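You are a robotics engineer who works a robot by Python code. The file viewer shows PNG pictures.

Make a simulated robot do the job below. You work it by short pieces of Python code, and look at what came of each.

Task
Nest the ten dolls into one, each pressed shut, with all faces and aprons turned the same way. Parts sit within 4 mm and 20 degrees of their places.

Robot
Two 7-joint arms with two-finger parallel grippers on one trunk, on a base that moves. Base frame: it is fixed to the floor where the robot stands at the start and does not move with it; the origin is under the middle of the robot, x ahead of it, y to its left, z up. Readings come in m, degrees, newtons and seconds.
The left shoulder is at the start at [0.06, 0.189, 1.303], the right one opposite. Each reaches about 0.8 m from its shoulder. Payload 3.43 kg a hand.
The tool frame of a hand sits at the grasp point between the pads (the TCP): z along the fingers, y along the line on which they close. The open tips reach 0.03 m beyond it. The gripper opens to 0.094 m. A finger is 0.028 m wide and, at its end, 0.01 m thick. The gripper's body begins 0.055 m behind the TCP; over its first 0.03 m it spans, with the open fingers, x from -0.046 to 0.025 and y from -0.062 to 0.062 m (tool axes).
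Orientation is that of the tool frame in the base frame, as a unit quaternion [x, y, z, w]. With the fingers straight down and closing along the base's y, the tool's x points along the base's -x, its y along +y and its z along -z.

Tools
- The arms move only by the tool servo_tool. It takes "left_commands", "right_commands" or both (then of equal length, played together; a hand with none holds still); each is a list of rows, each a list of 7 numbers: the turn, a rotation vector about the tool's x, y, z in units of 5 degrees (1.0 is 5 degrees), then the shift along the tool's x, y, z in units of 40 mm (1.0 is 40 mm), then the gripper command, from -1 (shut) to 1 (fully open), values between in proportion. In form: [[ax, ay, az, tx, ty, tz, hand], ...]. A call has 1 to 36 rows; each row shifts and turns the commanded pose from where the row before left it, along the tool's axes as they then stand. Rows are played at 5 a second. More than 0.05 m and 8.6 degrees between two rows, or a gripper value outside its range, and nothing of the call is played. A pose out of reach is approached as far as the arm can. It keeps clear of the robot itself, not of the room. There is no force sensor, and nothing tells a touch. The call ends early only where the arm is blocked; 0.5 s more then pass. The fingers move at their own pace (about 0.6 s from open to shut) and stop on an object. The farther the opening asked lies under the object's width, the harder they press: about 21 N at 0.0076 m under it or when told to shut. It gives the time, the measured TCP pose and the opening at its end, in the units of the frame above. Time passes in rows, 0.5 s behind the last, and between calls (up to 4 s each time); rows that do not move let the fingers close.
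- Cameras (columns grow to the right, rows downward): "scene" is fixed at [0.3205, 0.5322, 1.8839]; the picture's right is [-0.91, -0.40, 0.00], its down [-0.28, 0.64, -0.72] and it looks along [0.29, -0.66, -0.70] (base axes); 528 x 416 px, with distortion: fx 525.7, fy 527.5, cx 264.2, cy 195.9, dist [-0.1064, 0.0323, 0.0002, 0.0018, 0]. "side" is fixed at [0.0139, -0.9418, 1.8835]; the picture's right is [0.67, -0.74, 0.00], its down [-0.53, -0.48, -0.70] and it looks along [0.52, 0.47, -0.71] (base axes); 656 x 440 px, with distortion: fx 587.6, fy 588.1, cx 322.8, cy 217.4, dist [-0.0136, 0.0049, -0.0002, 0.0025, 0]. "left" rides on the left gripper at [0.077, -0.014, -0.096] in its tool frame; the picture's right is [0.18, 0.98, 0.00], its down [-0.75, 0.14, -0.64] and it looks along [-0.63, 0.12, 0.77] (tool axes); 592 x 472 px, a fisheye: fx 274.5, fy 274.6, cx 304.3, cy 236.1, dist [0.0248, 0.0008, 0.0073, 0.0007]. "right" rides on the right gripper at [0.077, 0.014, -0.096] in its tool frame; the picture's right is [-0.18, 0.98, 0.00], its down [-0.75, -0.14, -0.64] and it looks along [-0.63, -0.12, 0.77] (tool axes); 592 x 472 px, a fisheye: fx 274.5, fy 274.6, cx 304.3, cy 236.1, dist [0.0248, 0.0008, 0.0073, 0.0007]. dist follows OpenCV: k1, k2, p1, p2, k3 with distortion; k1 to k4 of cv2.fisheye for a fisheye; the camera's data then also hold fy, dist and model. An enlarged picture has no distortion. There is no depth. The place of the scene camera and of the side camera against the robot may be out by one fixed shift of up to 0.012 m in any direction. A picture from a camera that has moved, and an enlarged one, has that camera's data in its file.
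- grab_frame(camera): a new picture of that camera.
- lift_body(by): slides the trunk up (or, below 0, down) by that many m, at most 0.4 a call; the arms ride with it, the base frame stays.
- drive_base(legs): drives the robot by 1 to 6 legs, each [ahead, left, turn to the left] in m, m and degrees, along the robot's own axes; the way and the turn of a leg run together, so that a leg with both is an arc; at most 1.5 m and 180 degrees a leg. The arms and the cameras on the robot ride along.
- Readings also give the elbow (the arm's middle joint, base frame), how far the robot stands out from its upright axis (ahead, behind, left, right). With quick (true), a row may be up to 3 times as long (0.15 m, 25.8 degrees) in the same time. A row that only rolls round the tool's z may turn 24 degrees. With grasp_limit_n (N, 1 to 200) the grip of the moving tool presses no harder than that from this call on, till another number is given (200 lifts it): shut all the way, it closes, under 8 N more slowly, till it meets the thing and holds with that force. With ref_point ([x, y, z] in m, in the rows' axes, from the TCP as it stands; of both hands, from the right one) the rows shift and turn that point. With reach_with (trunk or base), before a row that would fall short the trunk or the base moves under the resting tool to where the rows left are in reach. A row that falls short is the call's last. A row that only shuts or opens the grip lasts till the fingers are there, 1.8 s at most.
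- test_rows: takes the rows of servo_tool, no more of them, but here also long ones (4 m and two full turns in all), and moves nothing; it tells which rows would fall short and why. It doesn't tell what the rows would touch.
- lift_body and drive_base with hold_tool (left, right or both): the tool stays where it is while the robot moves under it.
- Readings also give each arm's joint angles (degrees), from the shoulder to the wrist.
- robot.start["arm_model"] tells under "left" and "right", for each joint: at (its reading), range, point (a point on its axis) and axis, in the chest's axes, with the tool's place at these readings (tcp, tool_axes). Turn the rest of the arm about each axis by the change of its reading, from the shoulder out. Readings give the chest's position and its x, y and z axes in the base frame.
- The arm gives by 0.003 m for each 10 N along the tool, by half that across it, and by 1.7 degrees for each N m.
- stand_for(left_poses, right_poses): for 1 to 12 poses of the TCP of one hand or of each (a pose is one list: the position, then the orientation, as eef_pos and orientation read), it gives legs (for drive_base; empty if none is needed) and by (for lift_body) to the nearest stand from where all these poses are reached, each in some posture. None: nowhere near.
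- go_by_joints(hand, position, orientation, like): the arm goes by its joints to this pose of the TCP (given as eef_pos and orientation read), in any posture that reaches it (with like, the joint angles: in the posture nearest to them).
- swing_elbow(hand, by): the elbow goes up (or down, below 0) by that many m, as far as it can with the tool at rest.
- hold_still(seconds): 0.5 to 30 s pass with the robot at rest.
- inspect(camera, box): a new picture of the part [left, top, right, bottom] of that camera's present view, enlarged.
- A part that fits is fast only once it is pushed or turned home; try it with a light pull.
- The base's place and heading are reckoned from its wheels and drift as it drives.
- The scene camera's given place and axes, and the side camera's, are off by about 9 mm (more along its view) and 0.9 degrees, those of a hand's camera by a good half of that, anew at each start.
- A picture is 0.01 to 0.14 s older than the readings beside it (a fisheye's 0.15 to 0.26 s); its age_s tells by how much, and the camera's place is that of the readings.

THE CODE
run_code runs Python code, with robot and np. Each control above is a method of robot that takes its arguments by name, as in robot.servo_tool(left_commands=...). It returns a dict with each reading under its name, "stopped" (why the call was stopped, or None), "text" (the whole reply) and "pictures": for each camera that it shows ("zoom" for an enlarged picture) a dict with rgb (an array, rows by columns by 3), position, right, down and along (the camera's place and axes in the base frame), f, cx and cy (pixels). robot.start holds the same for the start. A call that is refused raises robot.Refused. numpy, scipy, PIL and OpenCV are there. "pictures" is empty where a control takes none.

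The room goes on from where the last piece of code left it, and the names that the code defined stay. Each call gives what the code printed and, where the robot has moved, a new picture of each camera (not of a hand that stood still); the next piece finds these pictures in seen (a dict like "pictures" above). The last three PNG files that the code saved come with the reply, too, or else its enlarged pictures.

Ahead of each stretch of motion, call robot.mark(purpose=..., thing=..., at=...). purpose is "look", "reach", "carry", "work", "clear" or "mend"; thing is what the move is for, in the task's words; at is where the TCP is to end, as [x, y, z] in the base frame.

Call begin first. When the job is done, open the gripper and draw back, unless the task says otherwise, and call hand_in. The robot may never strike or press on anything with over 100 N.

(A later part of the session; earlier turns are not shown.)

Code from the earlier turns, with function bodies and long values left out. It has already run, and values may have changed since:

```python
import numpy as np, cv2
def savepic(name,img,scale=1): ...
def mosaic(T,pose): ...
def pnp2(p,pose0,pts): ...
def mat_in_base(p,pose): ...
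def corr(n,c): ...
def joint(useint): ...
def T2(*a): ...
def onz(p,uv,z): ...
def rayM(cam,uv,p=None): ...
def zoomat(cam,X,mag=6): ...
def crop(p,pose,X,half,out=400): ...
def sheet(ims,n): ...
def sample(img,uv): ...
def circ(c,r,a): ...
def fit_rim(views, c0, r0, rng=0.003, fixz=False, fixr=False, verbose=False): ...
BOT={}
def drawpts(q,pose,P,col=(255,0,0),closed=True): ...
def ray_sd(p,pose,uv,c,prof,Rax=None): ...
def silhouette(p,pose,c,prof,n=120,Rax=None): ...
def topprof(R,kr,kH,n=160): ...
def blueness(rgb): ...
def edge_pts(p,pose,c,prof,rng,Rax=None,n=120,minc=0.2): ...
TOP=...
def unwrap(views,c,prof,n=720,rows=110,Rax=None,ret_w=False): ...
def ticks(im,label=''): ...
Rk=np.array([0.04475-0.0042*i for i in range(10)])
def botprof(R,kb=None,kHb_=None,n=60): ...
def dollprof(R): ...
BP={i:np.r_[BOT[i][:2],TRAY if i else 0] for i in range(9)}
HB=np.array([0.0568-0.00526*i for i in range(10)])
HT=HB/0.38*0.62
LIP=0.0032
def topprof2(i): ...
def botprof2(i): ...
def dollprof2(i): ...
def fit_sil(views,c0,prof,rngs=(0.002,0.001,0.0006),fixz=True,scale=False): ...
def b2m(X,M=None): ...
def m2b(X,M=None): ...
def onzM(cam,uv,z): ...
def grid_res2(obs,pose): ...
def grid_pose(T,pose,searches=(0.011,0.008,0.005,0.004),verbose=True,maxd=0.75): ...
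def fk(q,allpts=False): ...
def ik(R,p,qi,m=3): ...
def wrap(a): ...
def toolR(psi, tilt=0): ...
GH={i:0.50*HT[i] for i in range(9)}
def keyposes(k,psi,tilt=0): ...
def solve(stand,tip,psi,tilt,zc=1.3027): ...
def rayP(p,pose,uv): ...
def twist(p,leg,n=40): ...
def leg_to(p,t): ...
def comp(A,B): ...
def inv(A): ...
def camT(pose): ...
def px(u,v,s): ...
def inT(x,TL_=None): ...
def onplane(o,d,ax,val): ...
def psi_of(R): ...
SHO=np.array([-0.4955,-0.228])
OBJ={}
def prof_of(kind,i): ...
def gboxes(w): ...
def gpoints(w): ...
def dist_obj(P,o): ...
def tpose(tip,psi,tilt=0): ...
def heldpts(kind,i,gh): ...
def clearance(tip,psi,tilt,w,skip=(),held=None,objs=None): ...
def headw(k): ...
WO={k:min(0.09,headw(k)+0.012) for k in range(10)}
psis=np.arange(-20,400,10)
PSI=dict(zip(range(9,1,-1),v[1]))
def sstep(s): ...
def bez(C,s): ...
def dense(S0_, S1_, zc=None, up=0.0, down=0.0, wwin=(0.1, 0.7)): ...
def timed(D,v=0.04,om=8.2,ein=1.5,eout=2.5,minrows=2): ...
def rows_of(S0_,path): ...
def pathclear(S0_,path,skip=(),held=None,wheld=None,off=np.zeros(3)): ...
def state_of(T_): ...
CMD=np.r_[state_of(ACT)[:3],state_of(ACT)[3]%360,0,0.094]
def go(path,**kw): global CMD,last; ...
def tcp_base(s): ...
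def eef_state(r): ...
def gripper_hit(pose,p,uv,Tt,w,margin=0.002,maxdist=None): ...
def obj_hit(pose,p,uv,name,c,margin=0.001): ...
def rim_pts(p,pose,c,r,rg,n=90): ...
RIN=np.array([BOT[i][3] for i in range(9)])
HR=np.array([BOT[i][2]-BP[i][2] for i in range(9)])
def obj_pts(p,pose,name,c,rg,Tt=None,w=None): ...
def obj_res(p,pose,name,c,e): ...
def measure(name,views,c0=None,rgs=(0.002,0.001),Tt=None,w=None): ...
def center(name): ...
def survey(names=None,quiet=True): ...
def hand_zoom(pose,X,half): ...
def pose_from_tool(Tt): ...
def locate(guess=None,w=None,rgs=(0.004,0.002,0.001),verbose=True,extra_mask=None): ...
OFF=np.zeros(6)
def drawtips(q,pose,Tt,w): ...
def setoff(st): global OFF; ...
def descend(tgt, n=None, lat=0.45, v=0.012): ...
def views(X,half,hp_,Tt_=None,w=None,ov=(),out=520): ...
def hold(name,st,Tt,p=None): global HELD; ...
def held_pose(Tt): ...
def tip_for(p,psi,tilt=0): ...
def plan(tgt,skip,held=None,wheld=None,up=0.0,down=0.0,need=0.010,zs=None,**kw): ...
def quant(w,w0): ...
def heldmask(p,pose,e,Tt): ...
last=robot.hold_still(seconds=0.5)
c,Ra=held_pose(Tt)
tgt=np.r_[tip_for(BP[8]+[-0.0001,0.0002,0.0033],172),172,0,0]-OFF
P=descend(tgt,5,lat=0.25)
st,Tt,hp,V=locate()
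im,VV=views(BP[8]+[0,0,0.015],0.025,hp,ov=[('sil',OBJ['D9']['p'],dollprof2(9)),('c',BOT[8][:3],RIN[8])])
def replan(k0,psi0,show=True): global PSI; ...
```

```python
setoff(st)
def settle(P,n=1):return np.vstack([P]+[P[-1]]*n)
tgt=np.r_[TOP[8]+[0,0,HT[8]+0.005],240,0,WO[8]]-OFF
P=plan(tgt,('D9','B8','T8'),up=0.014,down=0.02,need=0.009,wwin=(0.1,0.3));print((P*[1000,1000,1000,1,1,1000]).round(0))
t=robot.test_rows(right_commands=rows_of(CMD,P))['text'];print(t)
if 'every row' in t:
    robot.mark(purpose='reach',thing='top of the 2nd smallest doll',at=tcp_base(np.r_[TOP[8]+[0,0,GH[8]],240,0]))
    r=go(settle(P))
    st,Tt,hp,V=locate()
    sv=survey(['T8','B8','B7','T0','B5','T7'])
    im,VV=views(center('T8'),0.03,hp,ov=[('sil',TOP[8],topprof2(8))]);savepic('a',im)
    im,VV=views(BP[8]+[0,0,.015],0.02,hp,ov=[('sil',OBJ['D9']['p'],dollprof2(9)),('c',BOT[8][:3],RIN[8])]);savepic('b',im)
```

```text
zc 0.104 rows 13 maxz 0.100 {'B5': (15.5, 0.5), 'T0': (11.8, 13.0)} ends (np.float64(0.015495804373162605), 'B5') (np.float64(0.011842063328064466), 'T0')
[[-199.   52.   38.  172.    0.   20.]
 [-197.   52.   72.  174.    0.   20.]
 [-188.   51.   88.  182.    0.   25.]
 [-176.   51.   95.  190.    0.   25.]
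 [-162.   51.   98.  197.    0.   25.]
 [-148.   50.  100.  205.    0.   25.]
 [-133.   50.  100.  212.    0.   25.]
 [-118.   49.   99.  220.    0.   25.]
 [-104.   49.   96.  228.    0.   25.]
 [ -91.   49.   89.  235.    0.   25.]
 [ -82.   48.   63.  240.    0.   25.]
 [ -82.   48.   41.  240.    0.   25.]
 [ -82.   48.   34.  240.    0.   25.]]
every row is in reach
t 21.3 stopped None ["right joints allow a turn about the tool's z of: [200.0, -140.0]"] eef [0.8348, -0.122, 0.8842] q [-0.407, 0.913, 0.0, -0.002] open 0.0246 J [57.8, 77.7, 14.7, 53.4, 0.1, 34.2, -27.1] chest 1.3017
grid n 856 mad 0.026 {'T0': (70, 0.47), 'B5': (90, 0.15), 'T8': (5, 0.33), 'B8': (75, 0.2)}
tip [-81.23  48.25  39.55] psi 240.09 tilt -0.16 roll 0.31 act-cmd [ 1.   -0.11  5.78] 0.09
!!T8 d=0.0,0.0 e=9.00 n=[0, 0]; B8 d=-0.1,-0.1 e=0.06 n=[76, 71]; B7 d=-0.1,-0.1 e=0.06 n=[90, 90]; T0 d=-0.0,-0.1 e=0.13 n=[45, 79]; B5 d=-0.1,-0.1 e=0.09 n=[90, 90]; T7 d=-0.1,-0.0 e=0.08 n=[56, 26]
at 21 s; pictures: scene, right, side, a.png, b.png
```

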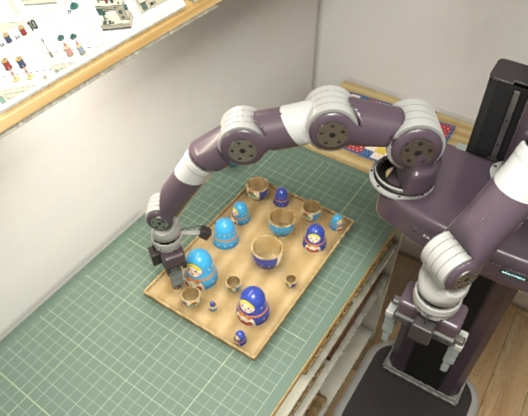

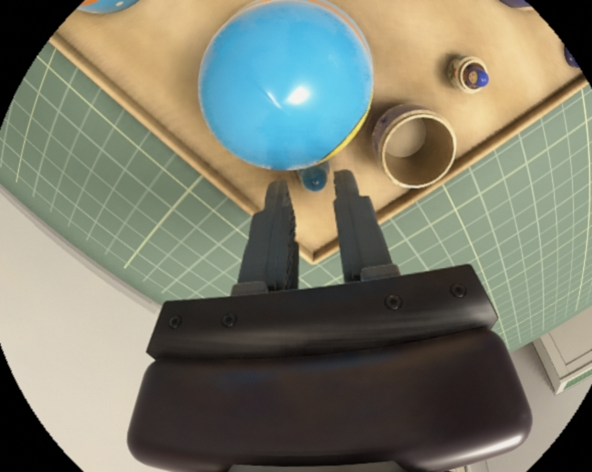

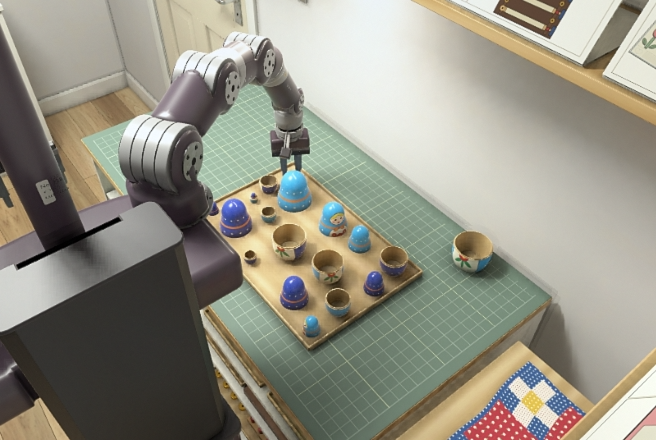

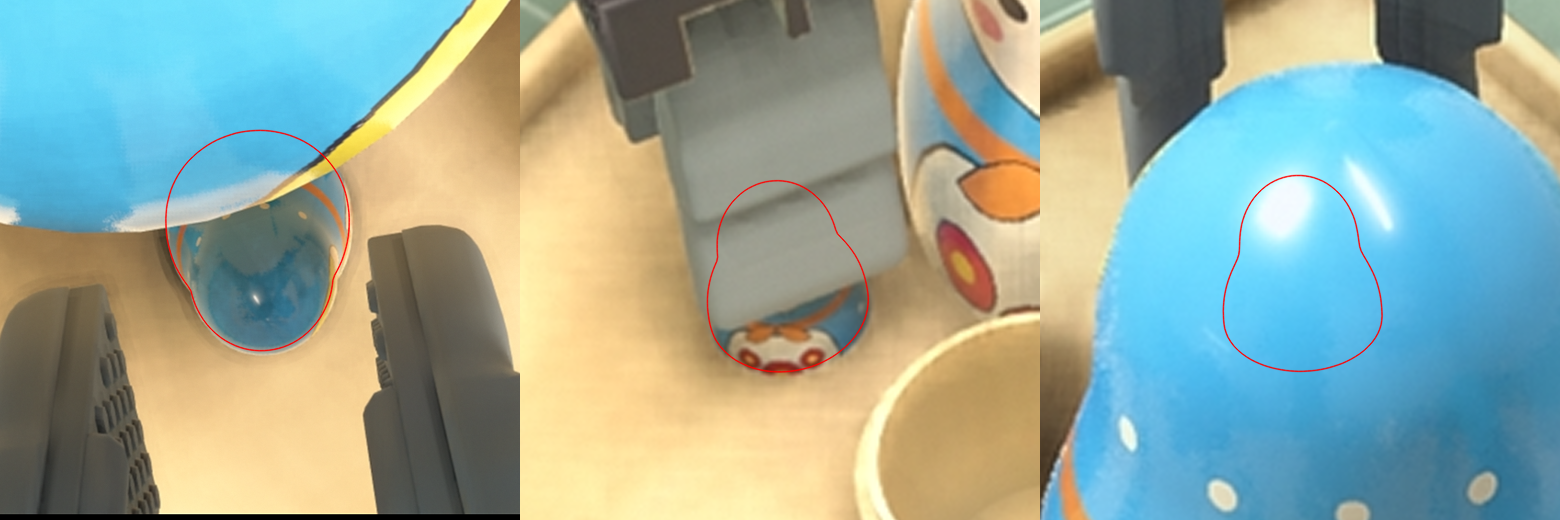

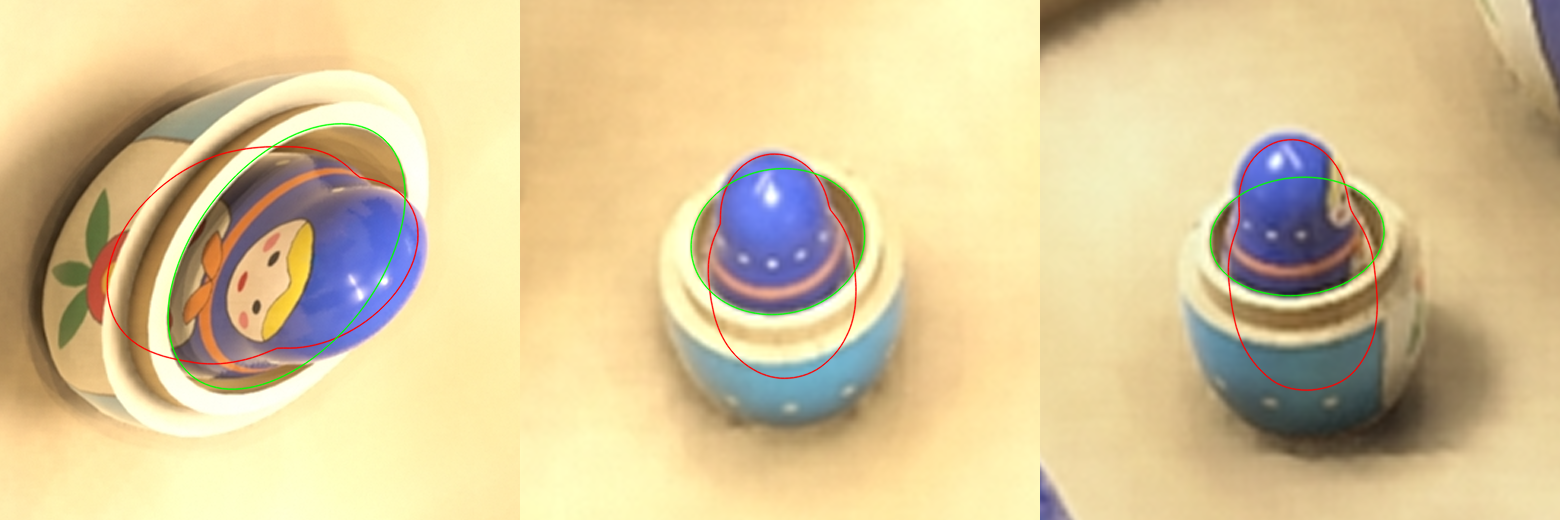

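```python
OFF=np.array([0.0010,-0.0001,0.0005,0,0,0]);FLOOR=0.0035;OBJ['D9']['p']=BP[8]+[0,0,FLOOR]
def soft(P,frac=(0.1,0.015)):
    # ease the very end so that the arm has arrived when the pictures are taken
    P=np.array(P);e=P[-1].copy();d=(P[-2] if len(P)>1 else CMD)-e;d[5]=0
    return np.vstack([P[:-1]]+[e+d*f_ for f_ in frac[:-1]]+[e])
tgt=np.r_[TOP[8]+[0,0,GH[8]],240,0,WO[8]]-OFF
P=descend(tgt,4);P=np.vstack([P,np.r_[tgt[:5],0]])
r=go(P,grasp_limit_n=14)
OBJ['T8']['held']=True
st,Tt,hp,V=locate()
im,VV=views(center('T8'),0.025,hp,ov=[('sil',TOP[8],topprof2(8))]);savepic('a',im);VV0=VV
```

```text
t 23.2 stopped None ["right joints allow a turn about the tool's z of: [200.0, -140.0]"] eef [0.8325, -0.123, 0.8664] q [-0.407, 0.913, -0.001, -0.003] open 0.0157 J [57.8, 80.9, 14.3, 51.2, -0.1, 33.9, -27.0] chest 1.3017
grid n 683 mad 0.024 {'T0': (60, 0.29), 'B5': (89, 0.15), 'B8': (73, 0.2)}
tip [-84.    46.22  17.34] psi 239.92 tilt -0.17 roll 0.25 act-cmd [ 0.06 -1.48  0.73] -0.08
at 23 s; pictures: scene, right, side, a.png
```

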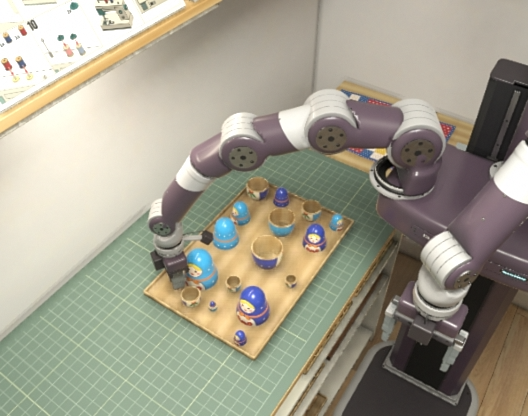

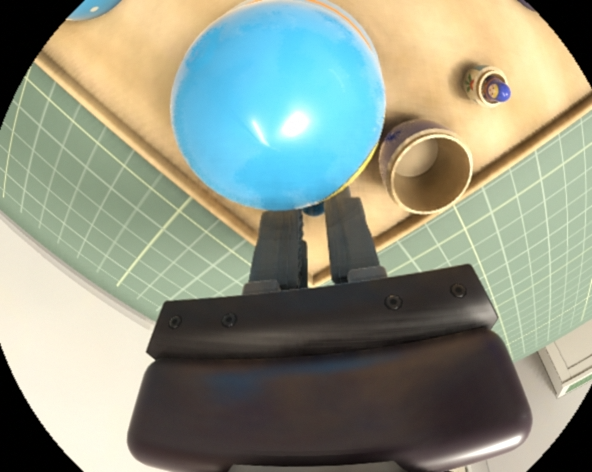

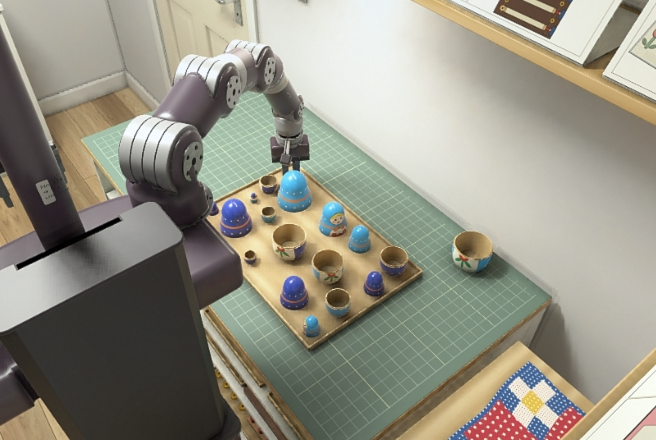

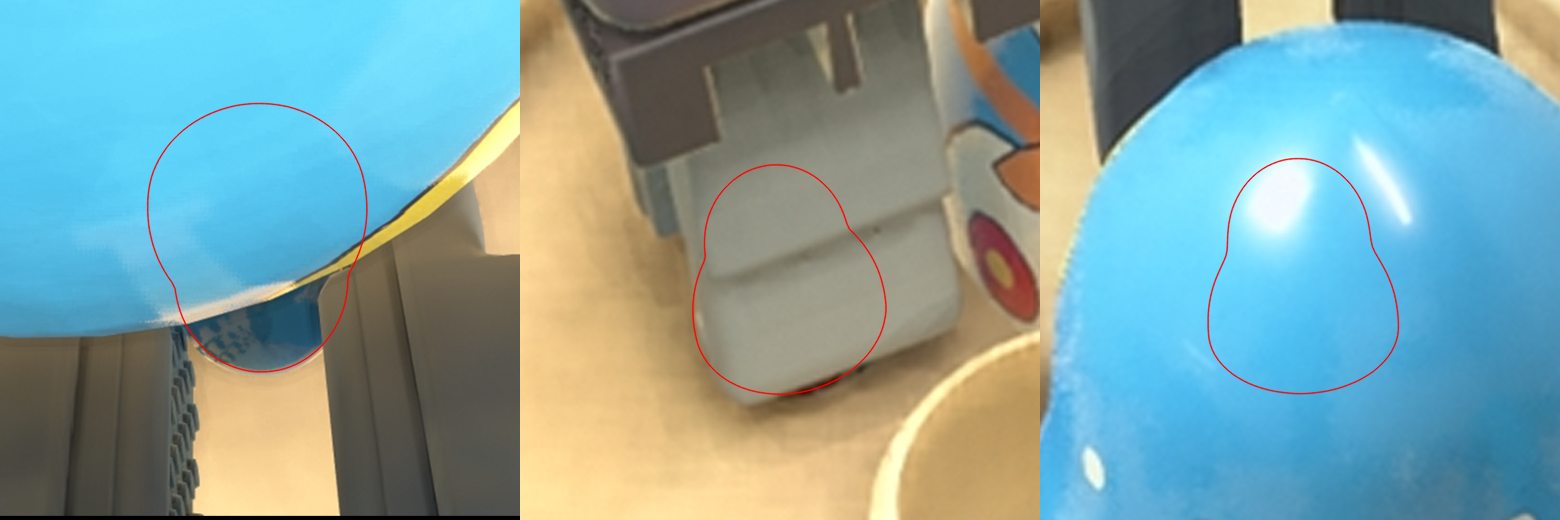

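```python
hold('T8',st,Tt);setoff(st);HELD['rel'][1]=0
OFF=np.array([-0.0005,-0.0012,0.0006,0,0,0])
tgt=np.r_[tip_for(BP[8]+[0,0,FLOOR+0.0257+0.004],79),79,0,0]-OFF
P=soft(plan(tgt,('D9','B8','T8'),heldpts('top',8,GH[8]),0.0157,up=0.02,down=0.006,need=0.009));print((P*[1000,1000,1000,1,1,1000]).round(0)[[0,1,2,3,-4,-3,-2,-1]])
t=robot.test_rows(right_commands=rows_of(CMD,P))['text'];print(t)
if 'every row' in t:
    robot.mark(purpose='carry',thing='top of the 2nd smallest doll',at=tcp_base(np.r_[BP[8]+[0,0,HB[8]+GH[8]],79,0]))
    r=go(P)
    st,Tt,hp,V=locate(extra_mask=heldmask)
    c,Ra=held_pose(Tt);print('held minus target',((c-BP[8]-[0,0,HB[8]])*1000).round(2),'eef',(eef_state(last)[:3]*1000).round(1))
    im,VV=views(c+[0,0,0.0],0.03,hp,ov=[('sil',c,topprof2(8),Ra),('c',BOT[8][:3],RIN[8])]);savepic('a',im)
```

```text
held rel (tool) mm [-1.7  -0.18 12.23]
zc 0.086 rows 23 maxz 0.084 {'T0': (4.8, 5.5), 'B5': (16.1, 23.0)} ends (np.float64(0.005294094265956252), 'T0') (np.float64(0.01612968349716111), 'B5')
[[ -84.   48.   30.  240.    0.    0.]
 [ -85.   48.   59.  236.    0.    0.]
 [ -89.   48.   68.  228.    0.    0.]
 [ -94.   48.   72.  220.    0.    0.]
 [-196.   53.   72.   82.    0.    0.]
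 [-198.   53.   58.   79.    0.    0.]
 [-198.   53.   51.   79.    0.    0.]
 [-198.   53.   50.   79.    0.    0.]]
every row is in reach
t 28.2 stopped None ["right joints allow a turn about the tool's z of: [30.0, -310.0]"] eef [0.7225, -0.094, 0.8983] q [0.832, 0.555, -0.001, 0.0] open 0.0157 J [48.4, 58.4, 29.6, 76.0, 0.0, 15.9, 143.0] chest 1.3017
grid n 822 mad 0.027 {'T0': (20, 0.48), 'T1': (1, 0.06), 'B5': (90, 0.1), 'B6': (24, 0.1), 'T7': (39, 0.18), 'B8': (37, 0.05)}
tip [-197.8    51.35   53.99] psi 79.23 tilt 0.36 roll -0.07 act-cmd [ 0.68 -1.78  4.06] 0.23
held minus target [ 1.15 -0.66 21.95] eef [-197.5   53.2   50.5]
at 28 s; pictures: scene, right, side, a.png
```

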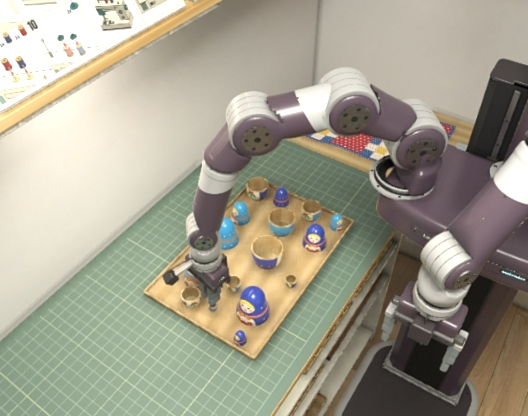

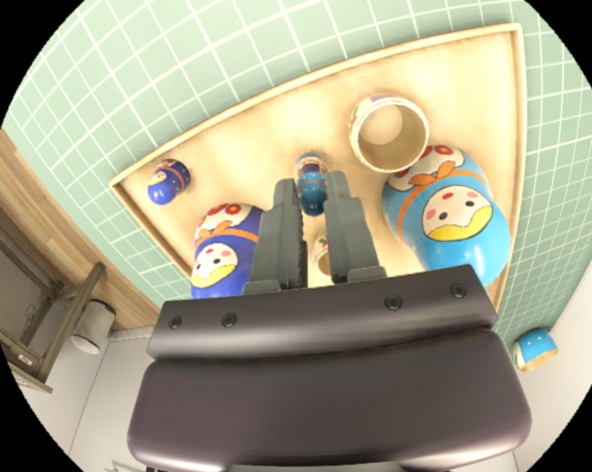

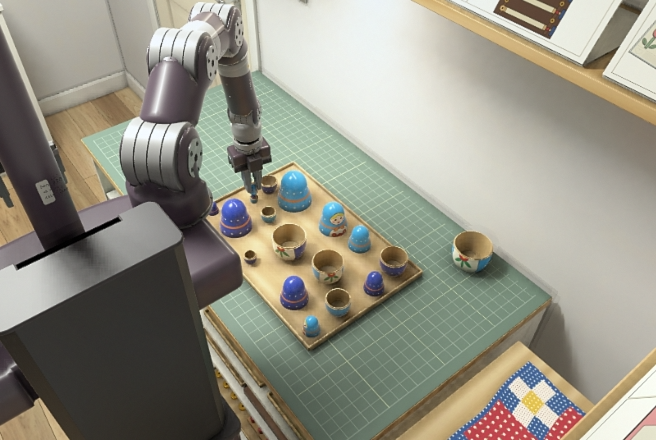

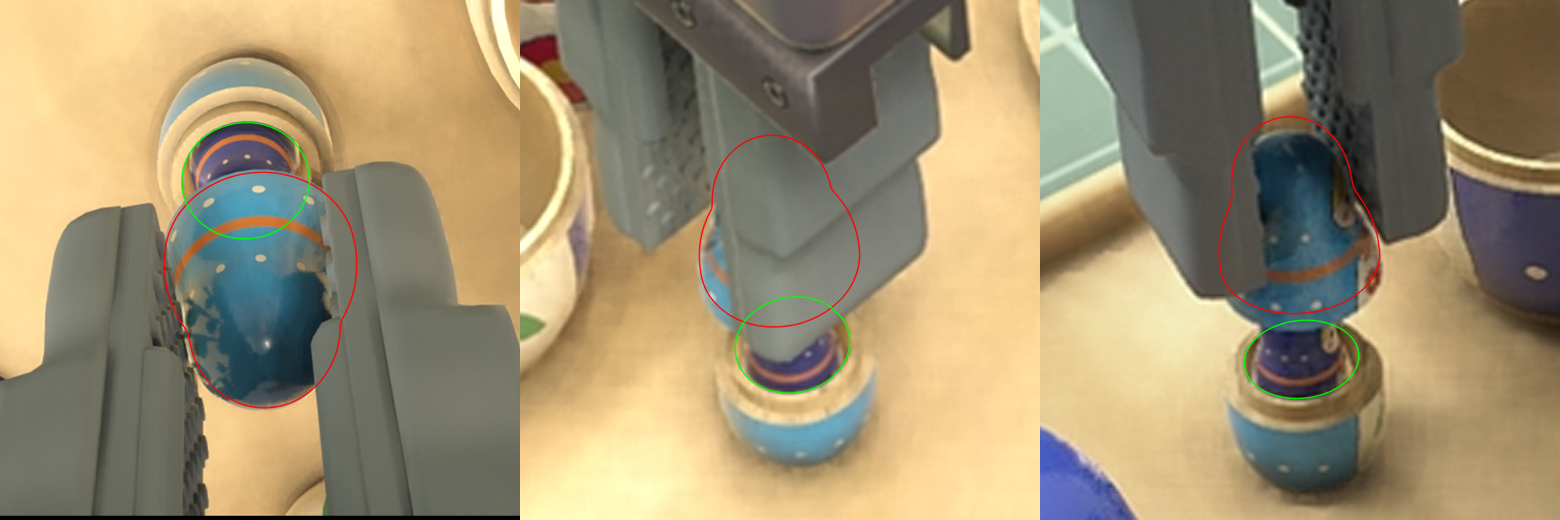

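```python
OFF=np.array([0.0005,-0.0016,0.0005,0,0,0])
tgt=np.r_[tip_for(BP[8]+[0,0,HB[8]+LIP+0.0018],79),79,0,0]-OFF
P=settle(descend(tgt,3,lat=0.3),3);r=go(P)
st,Tt,hp,V=locate(extra_mask=heldmask)
c,Ra=held_pose(Tt);print('held minus target',((c-BP[8]-[0,0,HB[8]])*1000).round(2),'eef',(eef_state(last)[:3]*1000).round(1))
im,VV=views(c+[0,0,0.0],0.022,hp,ov=[('sil',c,topprof2(8),Ra),('c',BP[8]+[0,0,HB[8]],Rk[8])]);savepic('a',im)
im,VV=views(c+[0,0,0.0],0.022,hp);savepic('b',im)
```

```text
t 29.4 stopped None ["right joints allow a turn about the tool's z of: [30.0, -310.0]"] eef [0.7205, -0.0947, 0.8858] q [0.832, 0.555, -0.001, 0.0] open 0.0157 J [48.3, 60.7, 29.6, 74.4, 0.0, 15.3, 143.1] chest 1.3017
grid n 719 mad 0.027 {'T0': (21, 0.5), 'B5': (90, 0.15), 'B6': (5, 0.0), 'T7': (39, 0.19)}
tip [-199.36   51.35   37.48] psi 79.35 tilt 0.25 roll -0.01 act-cmd [ 0.13 -2.19  0.92] 0.35
held minus target [-0.38 -0.64  5.43] eef [-199.3   52.1   38. ]
at 29 s; pictures: scene, right, side, a.png, b.png
```

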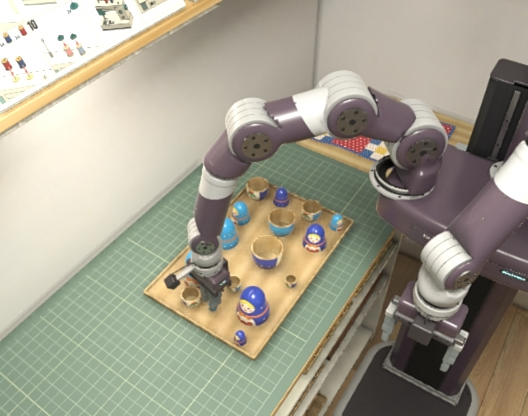

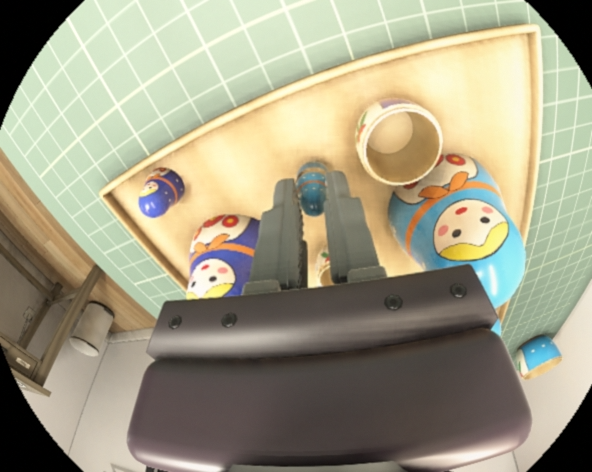

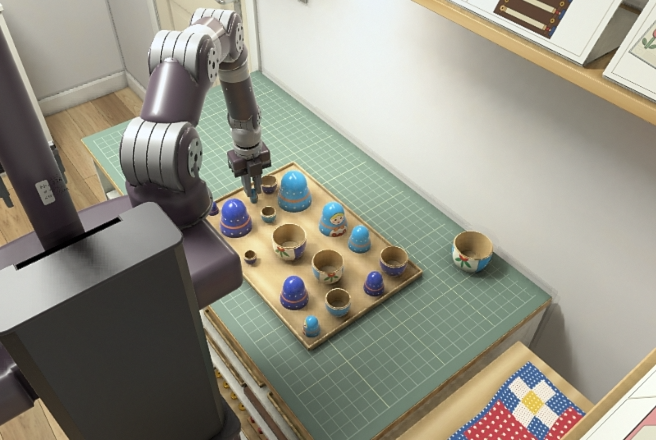

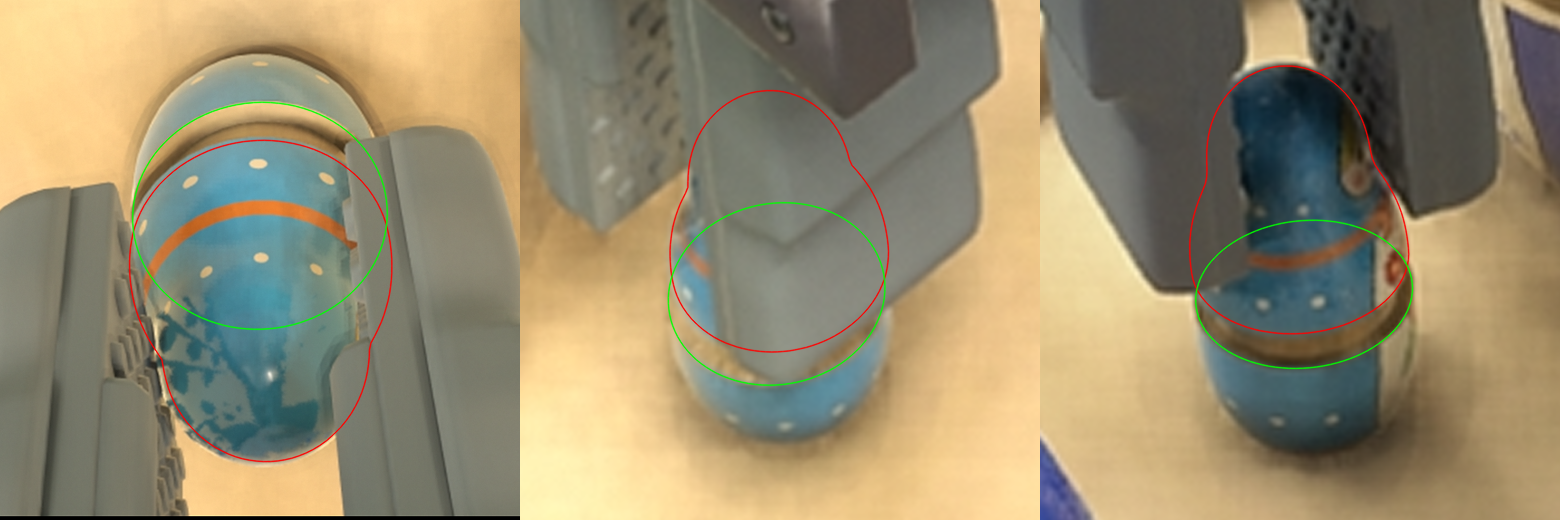

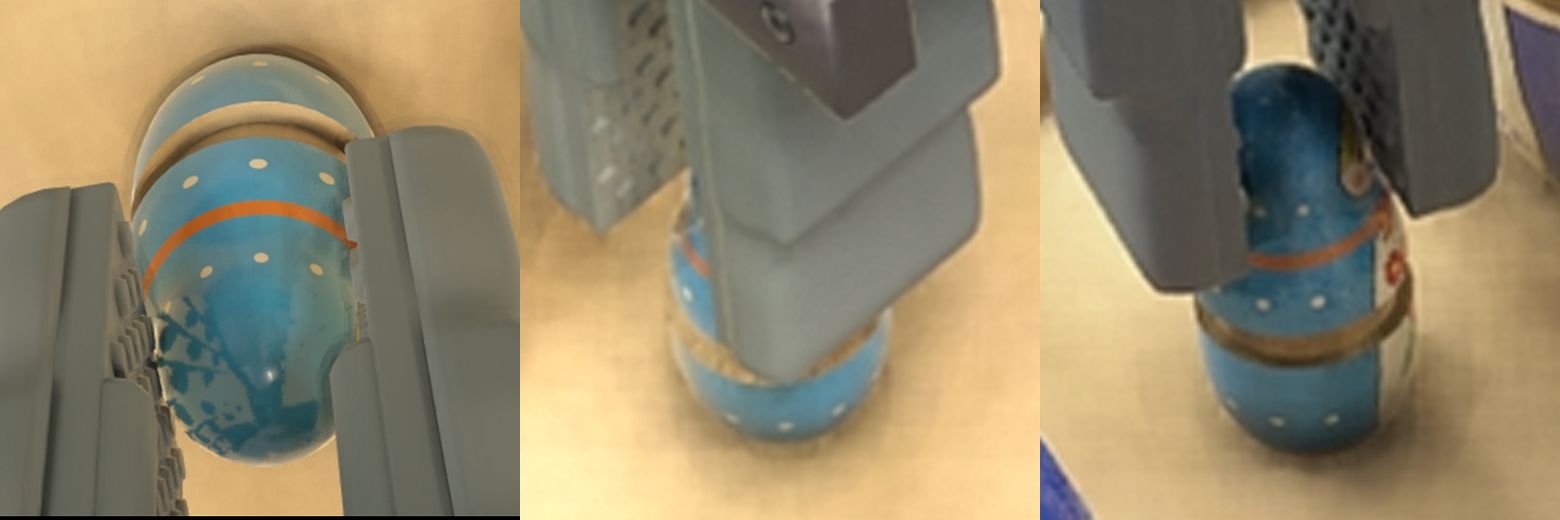

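```python
def press(dxy,gap,over,n=4):
    a=CMD.copy();P=[]
    for s_ in np.r_[0.08,np.linspace(0,1,n+1)[1:]**0.9]:
        b=a.copy();b[:2]+=dxy;b[2]-=(gap+over)*s_;P.append(b)
    return settle(np.array(P),3)
robot.mark(purpose='work',thing='top of the 2nd smallest doll',at=tcp_base(np.r_[BP[8]+[0,0,HB[8]+GH[8]],79,0]))
r=go(press([0.00045,0.00035],0.0054,0.0025))
st,Tt,hp,V=locate(extra_mask=heldmask)
c,Ra=held_pose(Tt);print('held minus target',((c-BP[8]-[0,0,HB[8]])*1000).round(2))
im,VV=views(c+[0,0,0.0],0.022,hp,ov=[('sil',c,topprof2(8),Ra),('c',BP[8]+[0,0,HB[8]],Rk[8])]);savepic('a',im)
im,VV=views(c+[0,0,0.0],0.022,hp);savepic('b',im)
```

```text
t 31.1 stopped None ["right joints allow a turn about the tool's z of: [30.0, -310.0]"] eef [0.7211, -0.0933, 0.881] q [0.834, 0.552, -0.002, 0.001] open 0.0157 J [48.3, 62.3, 29.2, 73.0, -0.1, 15.7, 143.7] chest 1.3016
grid n 692 mad 0.026 {'T0': (20, 0.5), 'B5': (90, 0.1), 'T7': (43, 0.22)}
tip [-198.26   52.29   31.73] psi 78.85 tilt 0.33 roll -0.02 act-cmd [ 0.77 -1.59  3.07] -0.15
held minus target [ 0.7   0.29 -0.32]
at 31 s; pictures: scene, right, side, a.png, b.png
```

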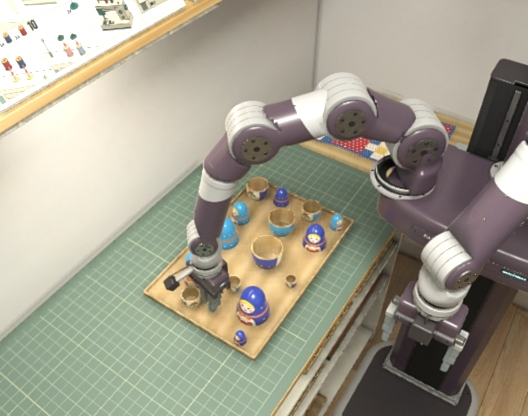

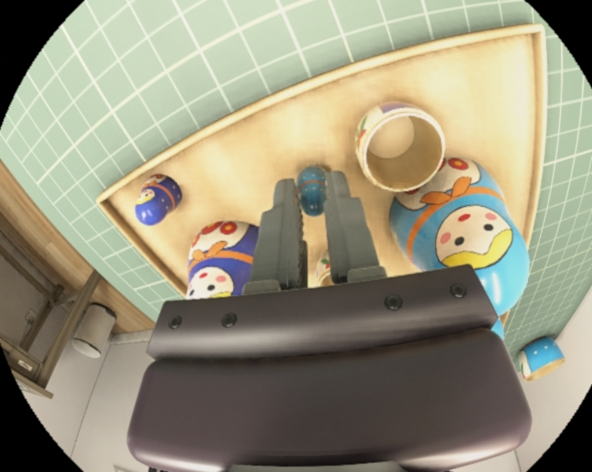

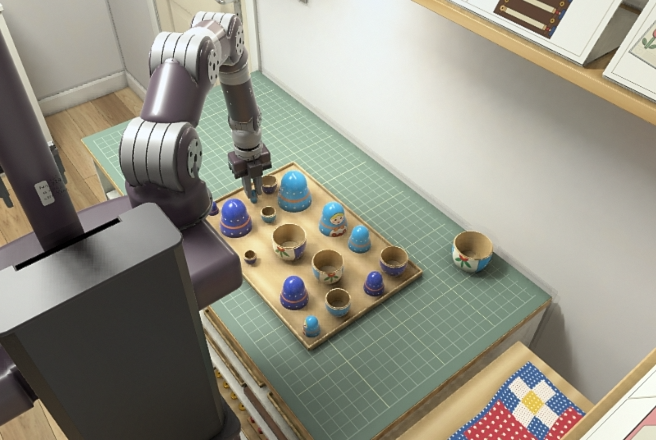

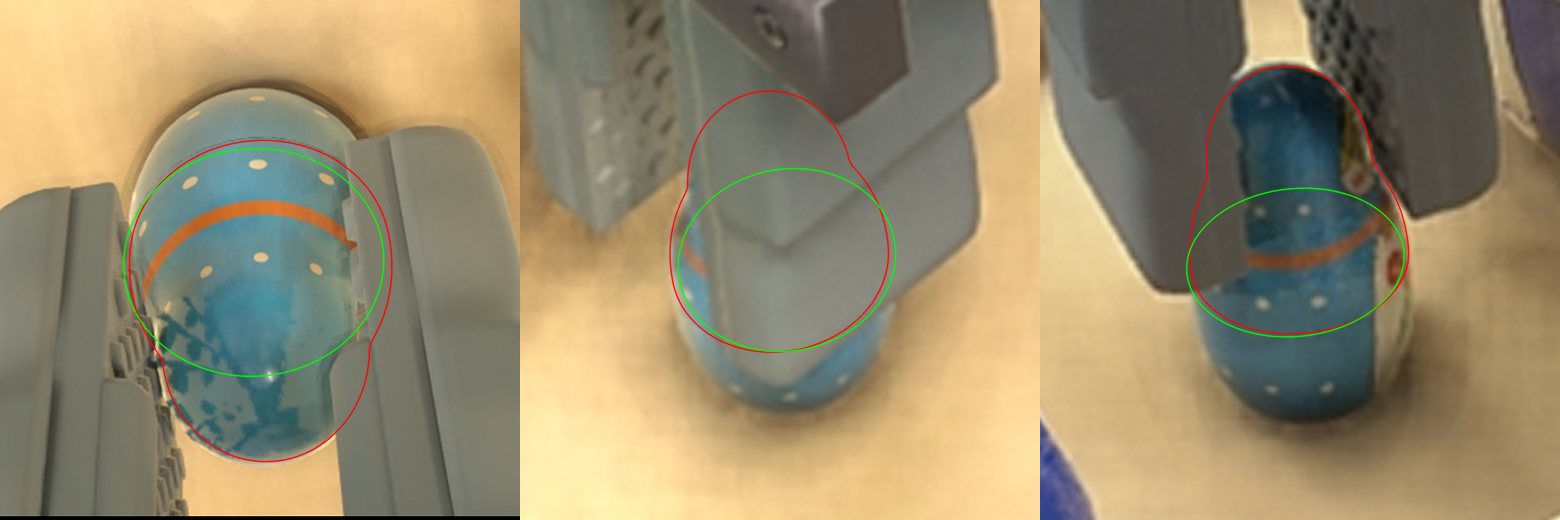

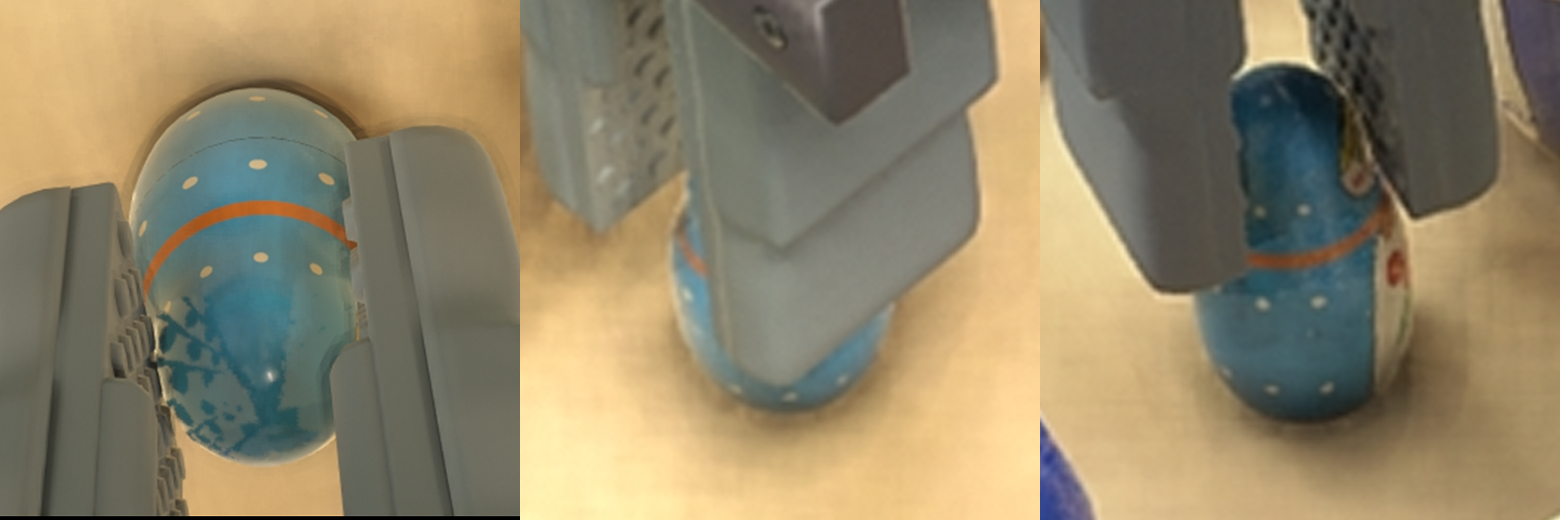

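```python
def merge(k,st,Tt):
    # top k is shut on its bottom: from now on they are one held doll
    for n in ('T%d'%k,'B%d'%k,'D%d'%(k+1)):OBJ.pop(n,None)
    c,Ra=held_pose(Tt);OBJ['D%d'%k]=dict(kind='doll',i=k,p=c-Ra[:,2]*HB[k],held=True)
    HELD['name']='D%d'%k;HELD['rel']=HELD['rel']-HELD['Rrel'][:,2]*HB[k]
robot.mark(purpose='carry',thing='2nd smallest doll',at=tcp_base(np.r_[BP[7]+[0,0,FLOOR+HB[8]+GH[8]],197,0]))
merge(8,st,Tt)
r=go(settle(np.array([CMD+[0,0,dz,0,0,0] for dz in (0.004,0.010,0.013)]),2))
st,Tt,hp,V=locate(extra_mask=heldmask)
c,Ra=held_pose(Tt)
im,VV=views(c+[0,0,0.012],0.028,hp);savepic('b',im)
```

```text
t 32.2 stopped None ["right joints allow a turn about the tool's z of: [30.0, -310.0]"] eef [0.7225, -0.0932, 0.8901] q [0.834, 0.552, -0.002, 0.001] open 0.0157 J [48.3, 60.0, 29.6, 74.7, 0.0, 15.8, 143.6] chest 1.3036
grid n 766 mad 0.025 {'T0': (22, 0.48), 'B5': (90, 0.15), 'B6': (11, 0.05), 'T7': (41, 0.16)}
tip [-198.58   51.78   42.16] psi 78.87 tilt 0.31 roll -0.03 act-cmd [ 0.45 -2.1   0.5 ] -0.13
at 32 s; pictures: scene, right, side, b.png
```

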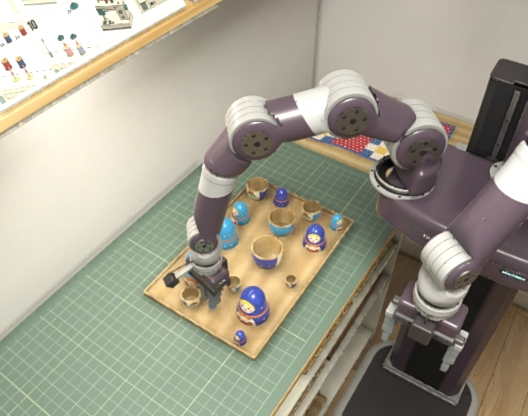

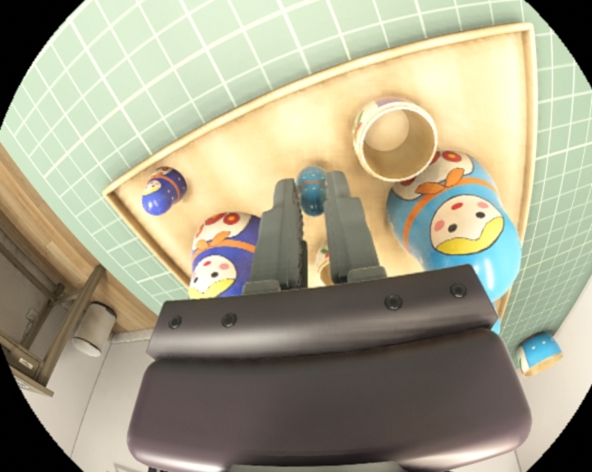

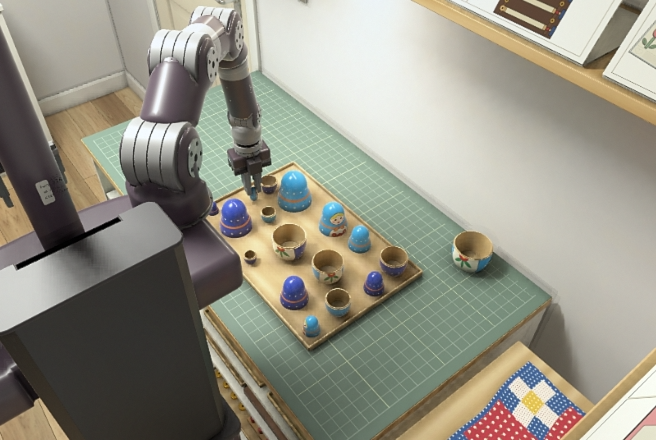

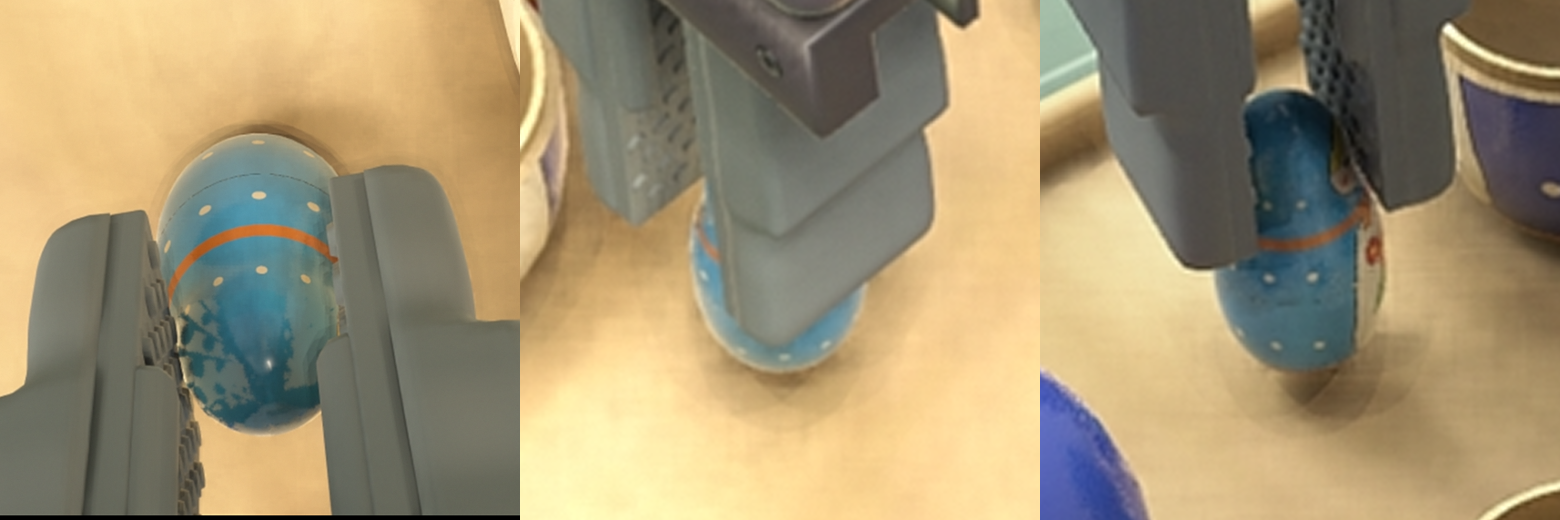

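```python
NAME={9:'smallest doll',8:'2nd smallest doll',7:'3rd smallest doll',6:'4th smallest doll',5:'5th smallest doll',4:'5th largest doll',3:'4th largest doll',2:'3rd largest doll',1:'2nd largest doll',0:'largest doll'}
def go_checked(P,**kw):
    assert len(P)<=36,len(P)
    t=robot.test_rows(right_commands=rows_of(CMD,P))['text']
    assert 'every row' in t,t
    return go(P,**kw)
def report(k,kind,base,half=None):
    global st,Tt,hp,c,Ra,VV,DXY
    st,Tt,hp,V=locate(extra_mask=heldmask)
    c,Ra=held_pose(Tt);DXY=c-base;print('held minus target',(DXY*1000).round(2))
    b=k if kind=='top' else k-1
    X=c+[0,0,0.2*Rk[k] if kind=='top' else Rk[k]*.8]
    im,VV=views(X,half or Rk[b]*1.9+0.004,hp,ov=[('sil',c,prof_of(kind,k),Ra),('c',BP[b]+[0,0,HB[b]],Rk[b]) if kind=='top' else ('c',BP[b]+[0,0,HR[b]],RIN[b])]);savepic('a',im)
def carry_doll(k,psi,tilt=0,above=0.003,**kw):
    tgt=np.r_[tip_for(BP[k-1]+[0,0,HR[k-1]+above],psi,tilt),psi,tilt,0]-OFF
    P=settle(plan(tgt,('D%d'%k,'B%d'%(k-1)),heldpts('doll',k,HB[k]+GH[k]),last['right_opening'],down=0.012,need=0.012,**kw),3)
    robot.mark(purpose='carry',thing=NAME[k],at=tcp_base(np.r_[tip_for(BP[k-1]+[0,0,FLOOR],psi,tilt),psi,tilt]))
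    go_checked(P);report(k,'doll',BP[k-1]+[0,0,FLOOR])
sv=survey(['B7','T1','B1','B6','T7'])
OFF=np.array([-0.0005,-0.0012,0.0006,0,0,0])
carry_doll(8,197,above=0.004)
```

```text
B7 d=-0.1,-0.1 e=0.07 n=[90, 90]; T1 d=-0.1,-0.3 e=0.16 n=[38, 63]; B1 d=-0.1,-0.1 e=0.10 n=[90, 90]; B6 d=-0.1,-0.1 e=0.05 n=[38, 90]; T7 d=-0.1,-0.0 e=0.07 n=[59, 27]
zc 0.121 rows 18 maxz 0.117 {'B5': (12.1, 0.0), 'T1': (15.1, 8.0)} ends (np.float64(0.01209708520104134), 'B5') (np.float64(0.03475223777621274), 'B1')
t 36.5 stopped None ["right joints allow a turn about the tool's z of: [150.0, -180.0]"] eef [0.5696, -0.2327, 0.9095] q [-0.044, 0.999, -0.001, -0.003] open 0.0157 J [60.4, 45.3, 46.1, 109.2, 0.0, -20.5, 13.4] chest 1.3079
grid n 848 mad 0.034 {'T1': (24, 0.1), 'B1': (13, 0.26), 'B2': (53, 0.09), 'T3': (51, 0.27), 'B4': (90, 0.16), 'T7': (54, 0.29), 'B7': (34, 0.16)}
tip [-318.63 -115.35   60.2 ] psi 197.00 tilt -0.13 roll 0.00 act-cmd [-1.12 -1.38  1.55] -0.0
held minus target [-0.68 -0.19 24.64]
at 37 s; pictures: scene, right, side, a.png
```

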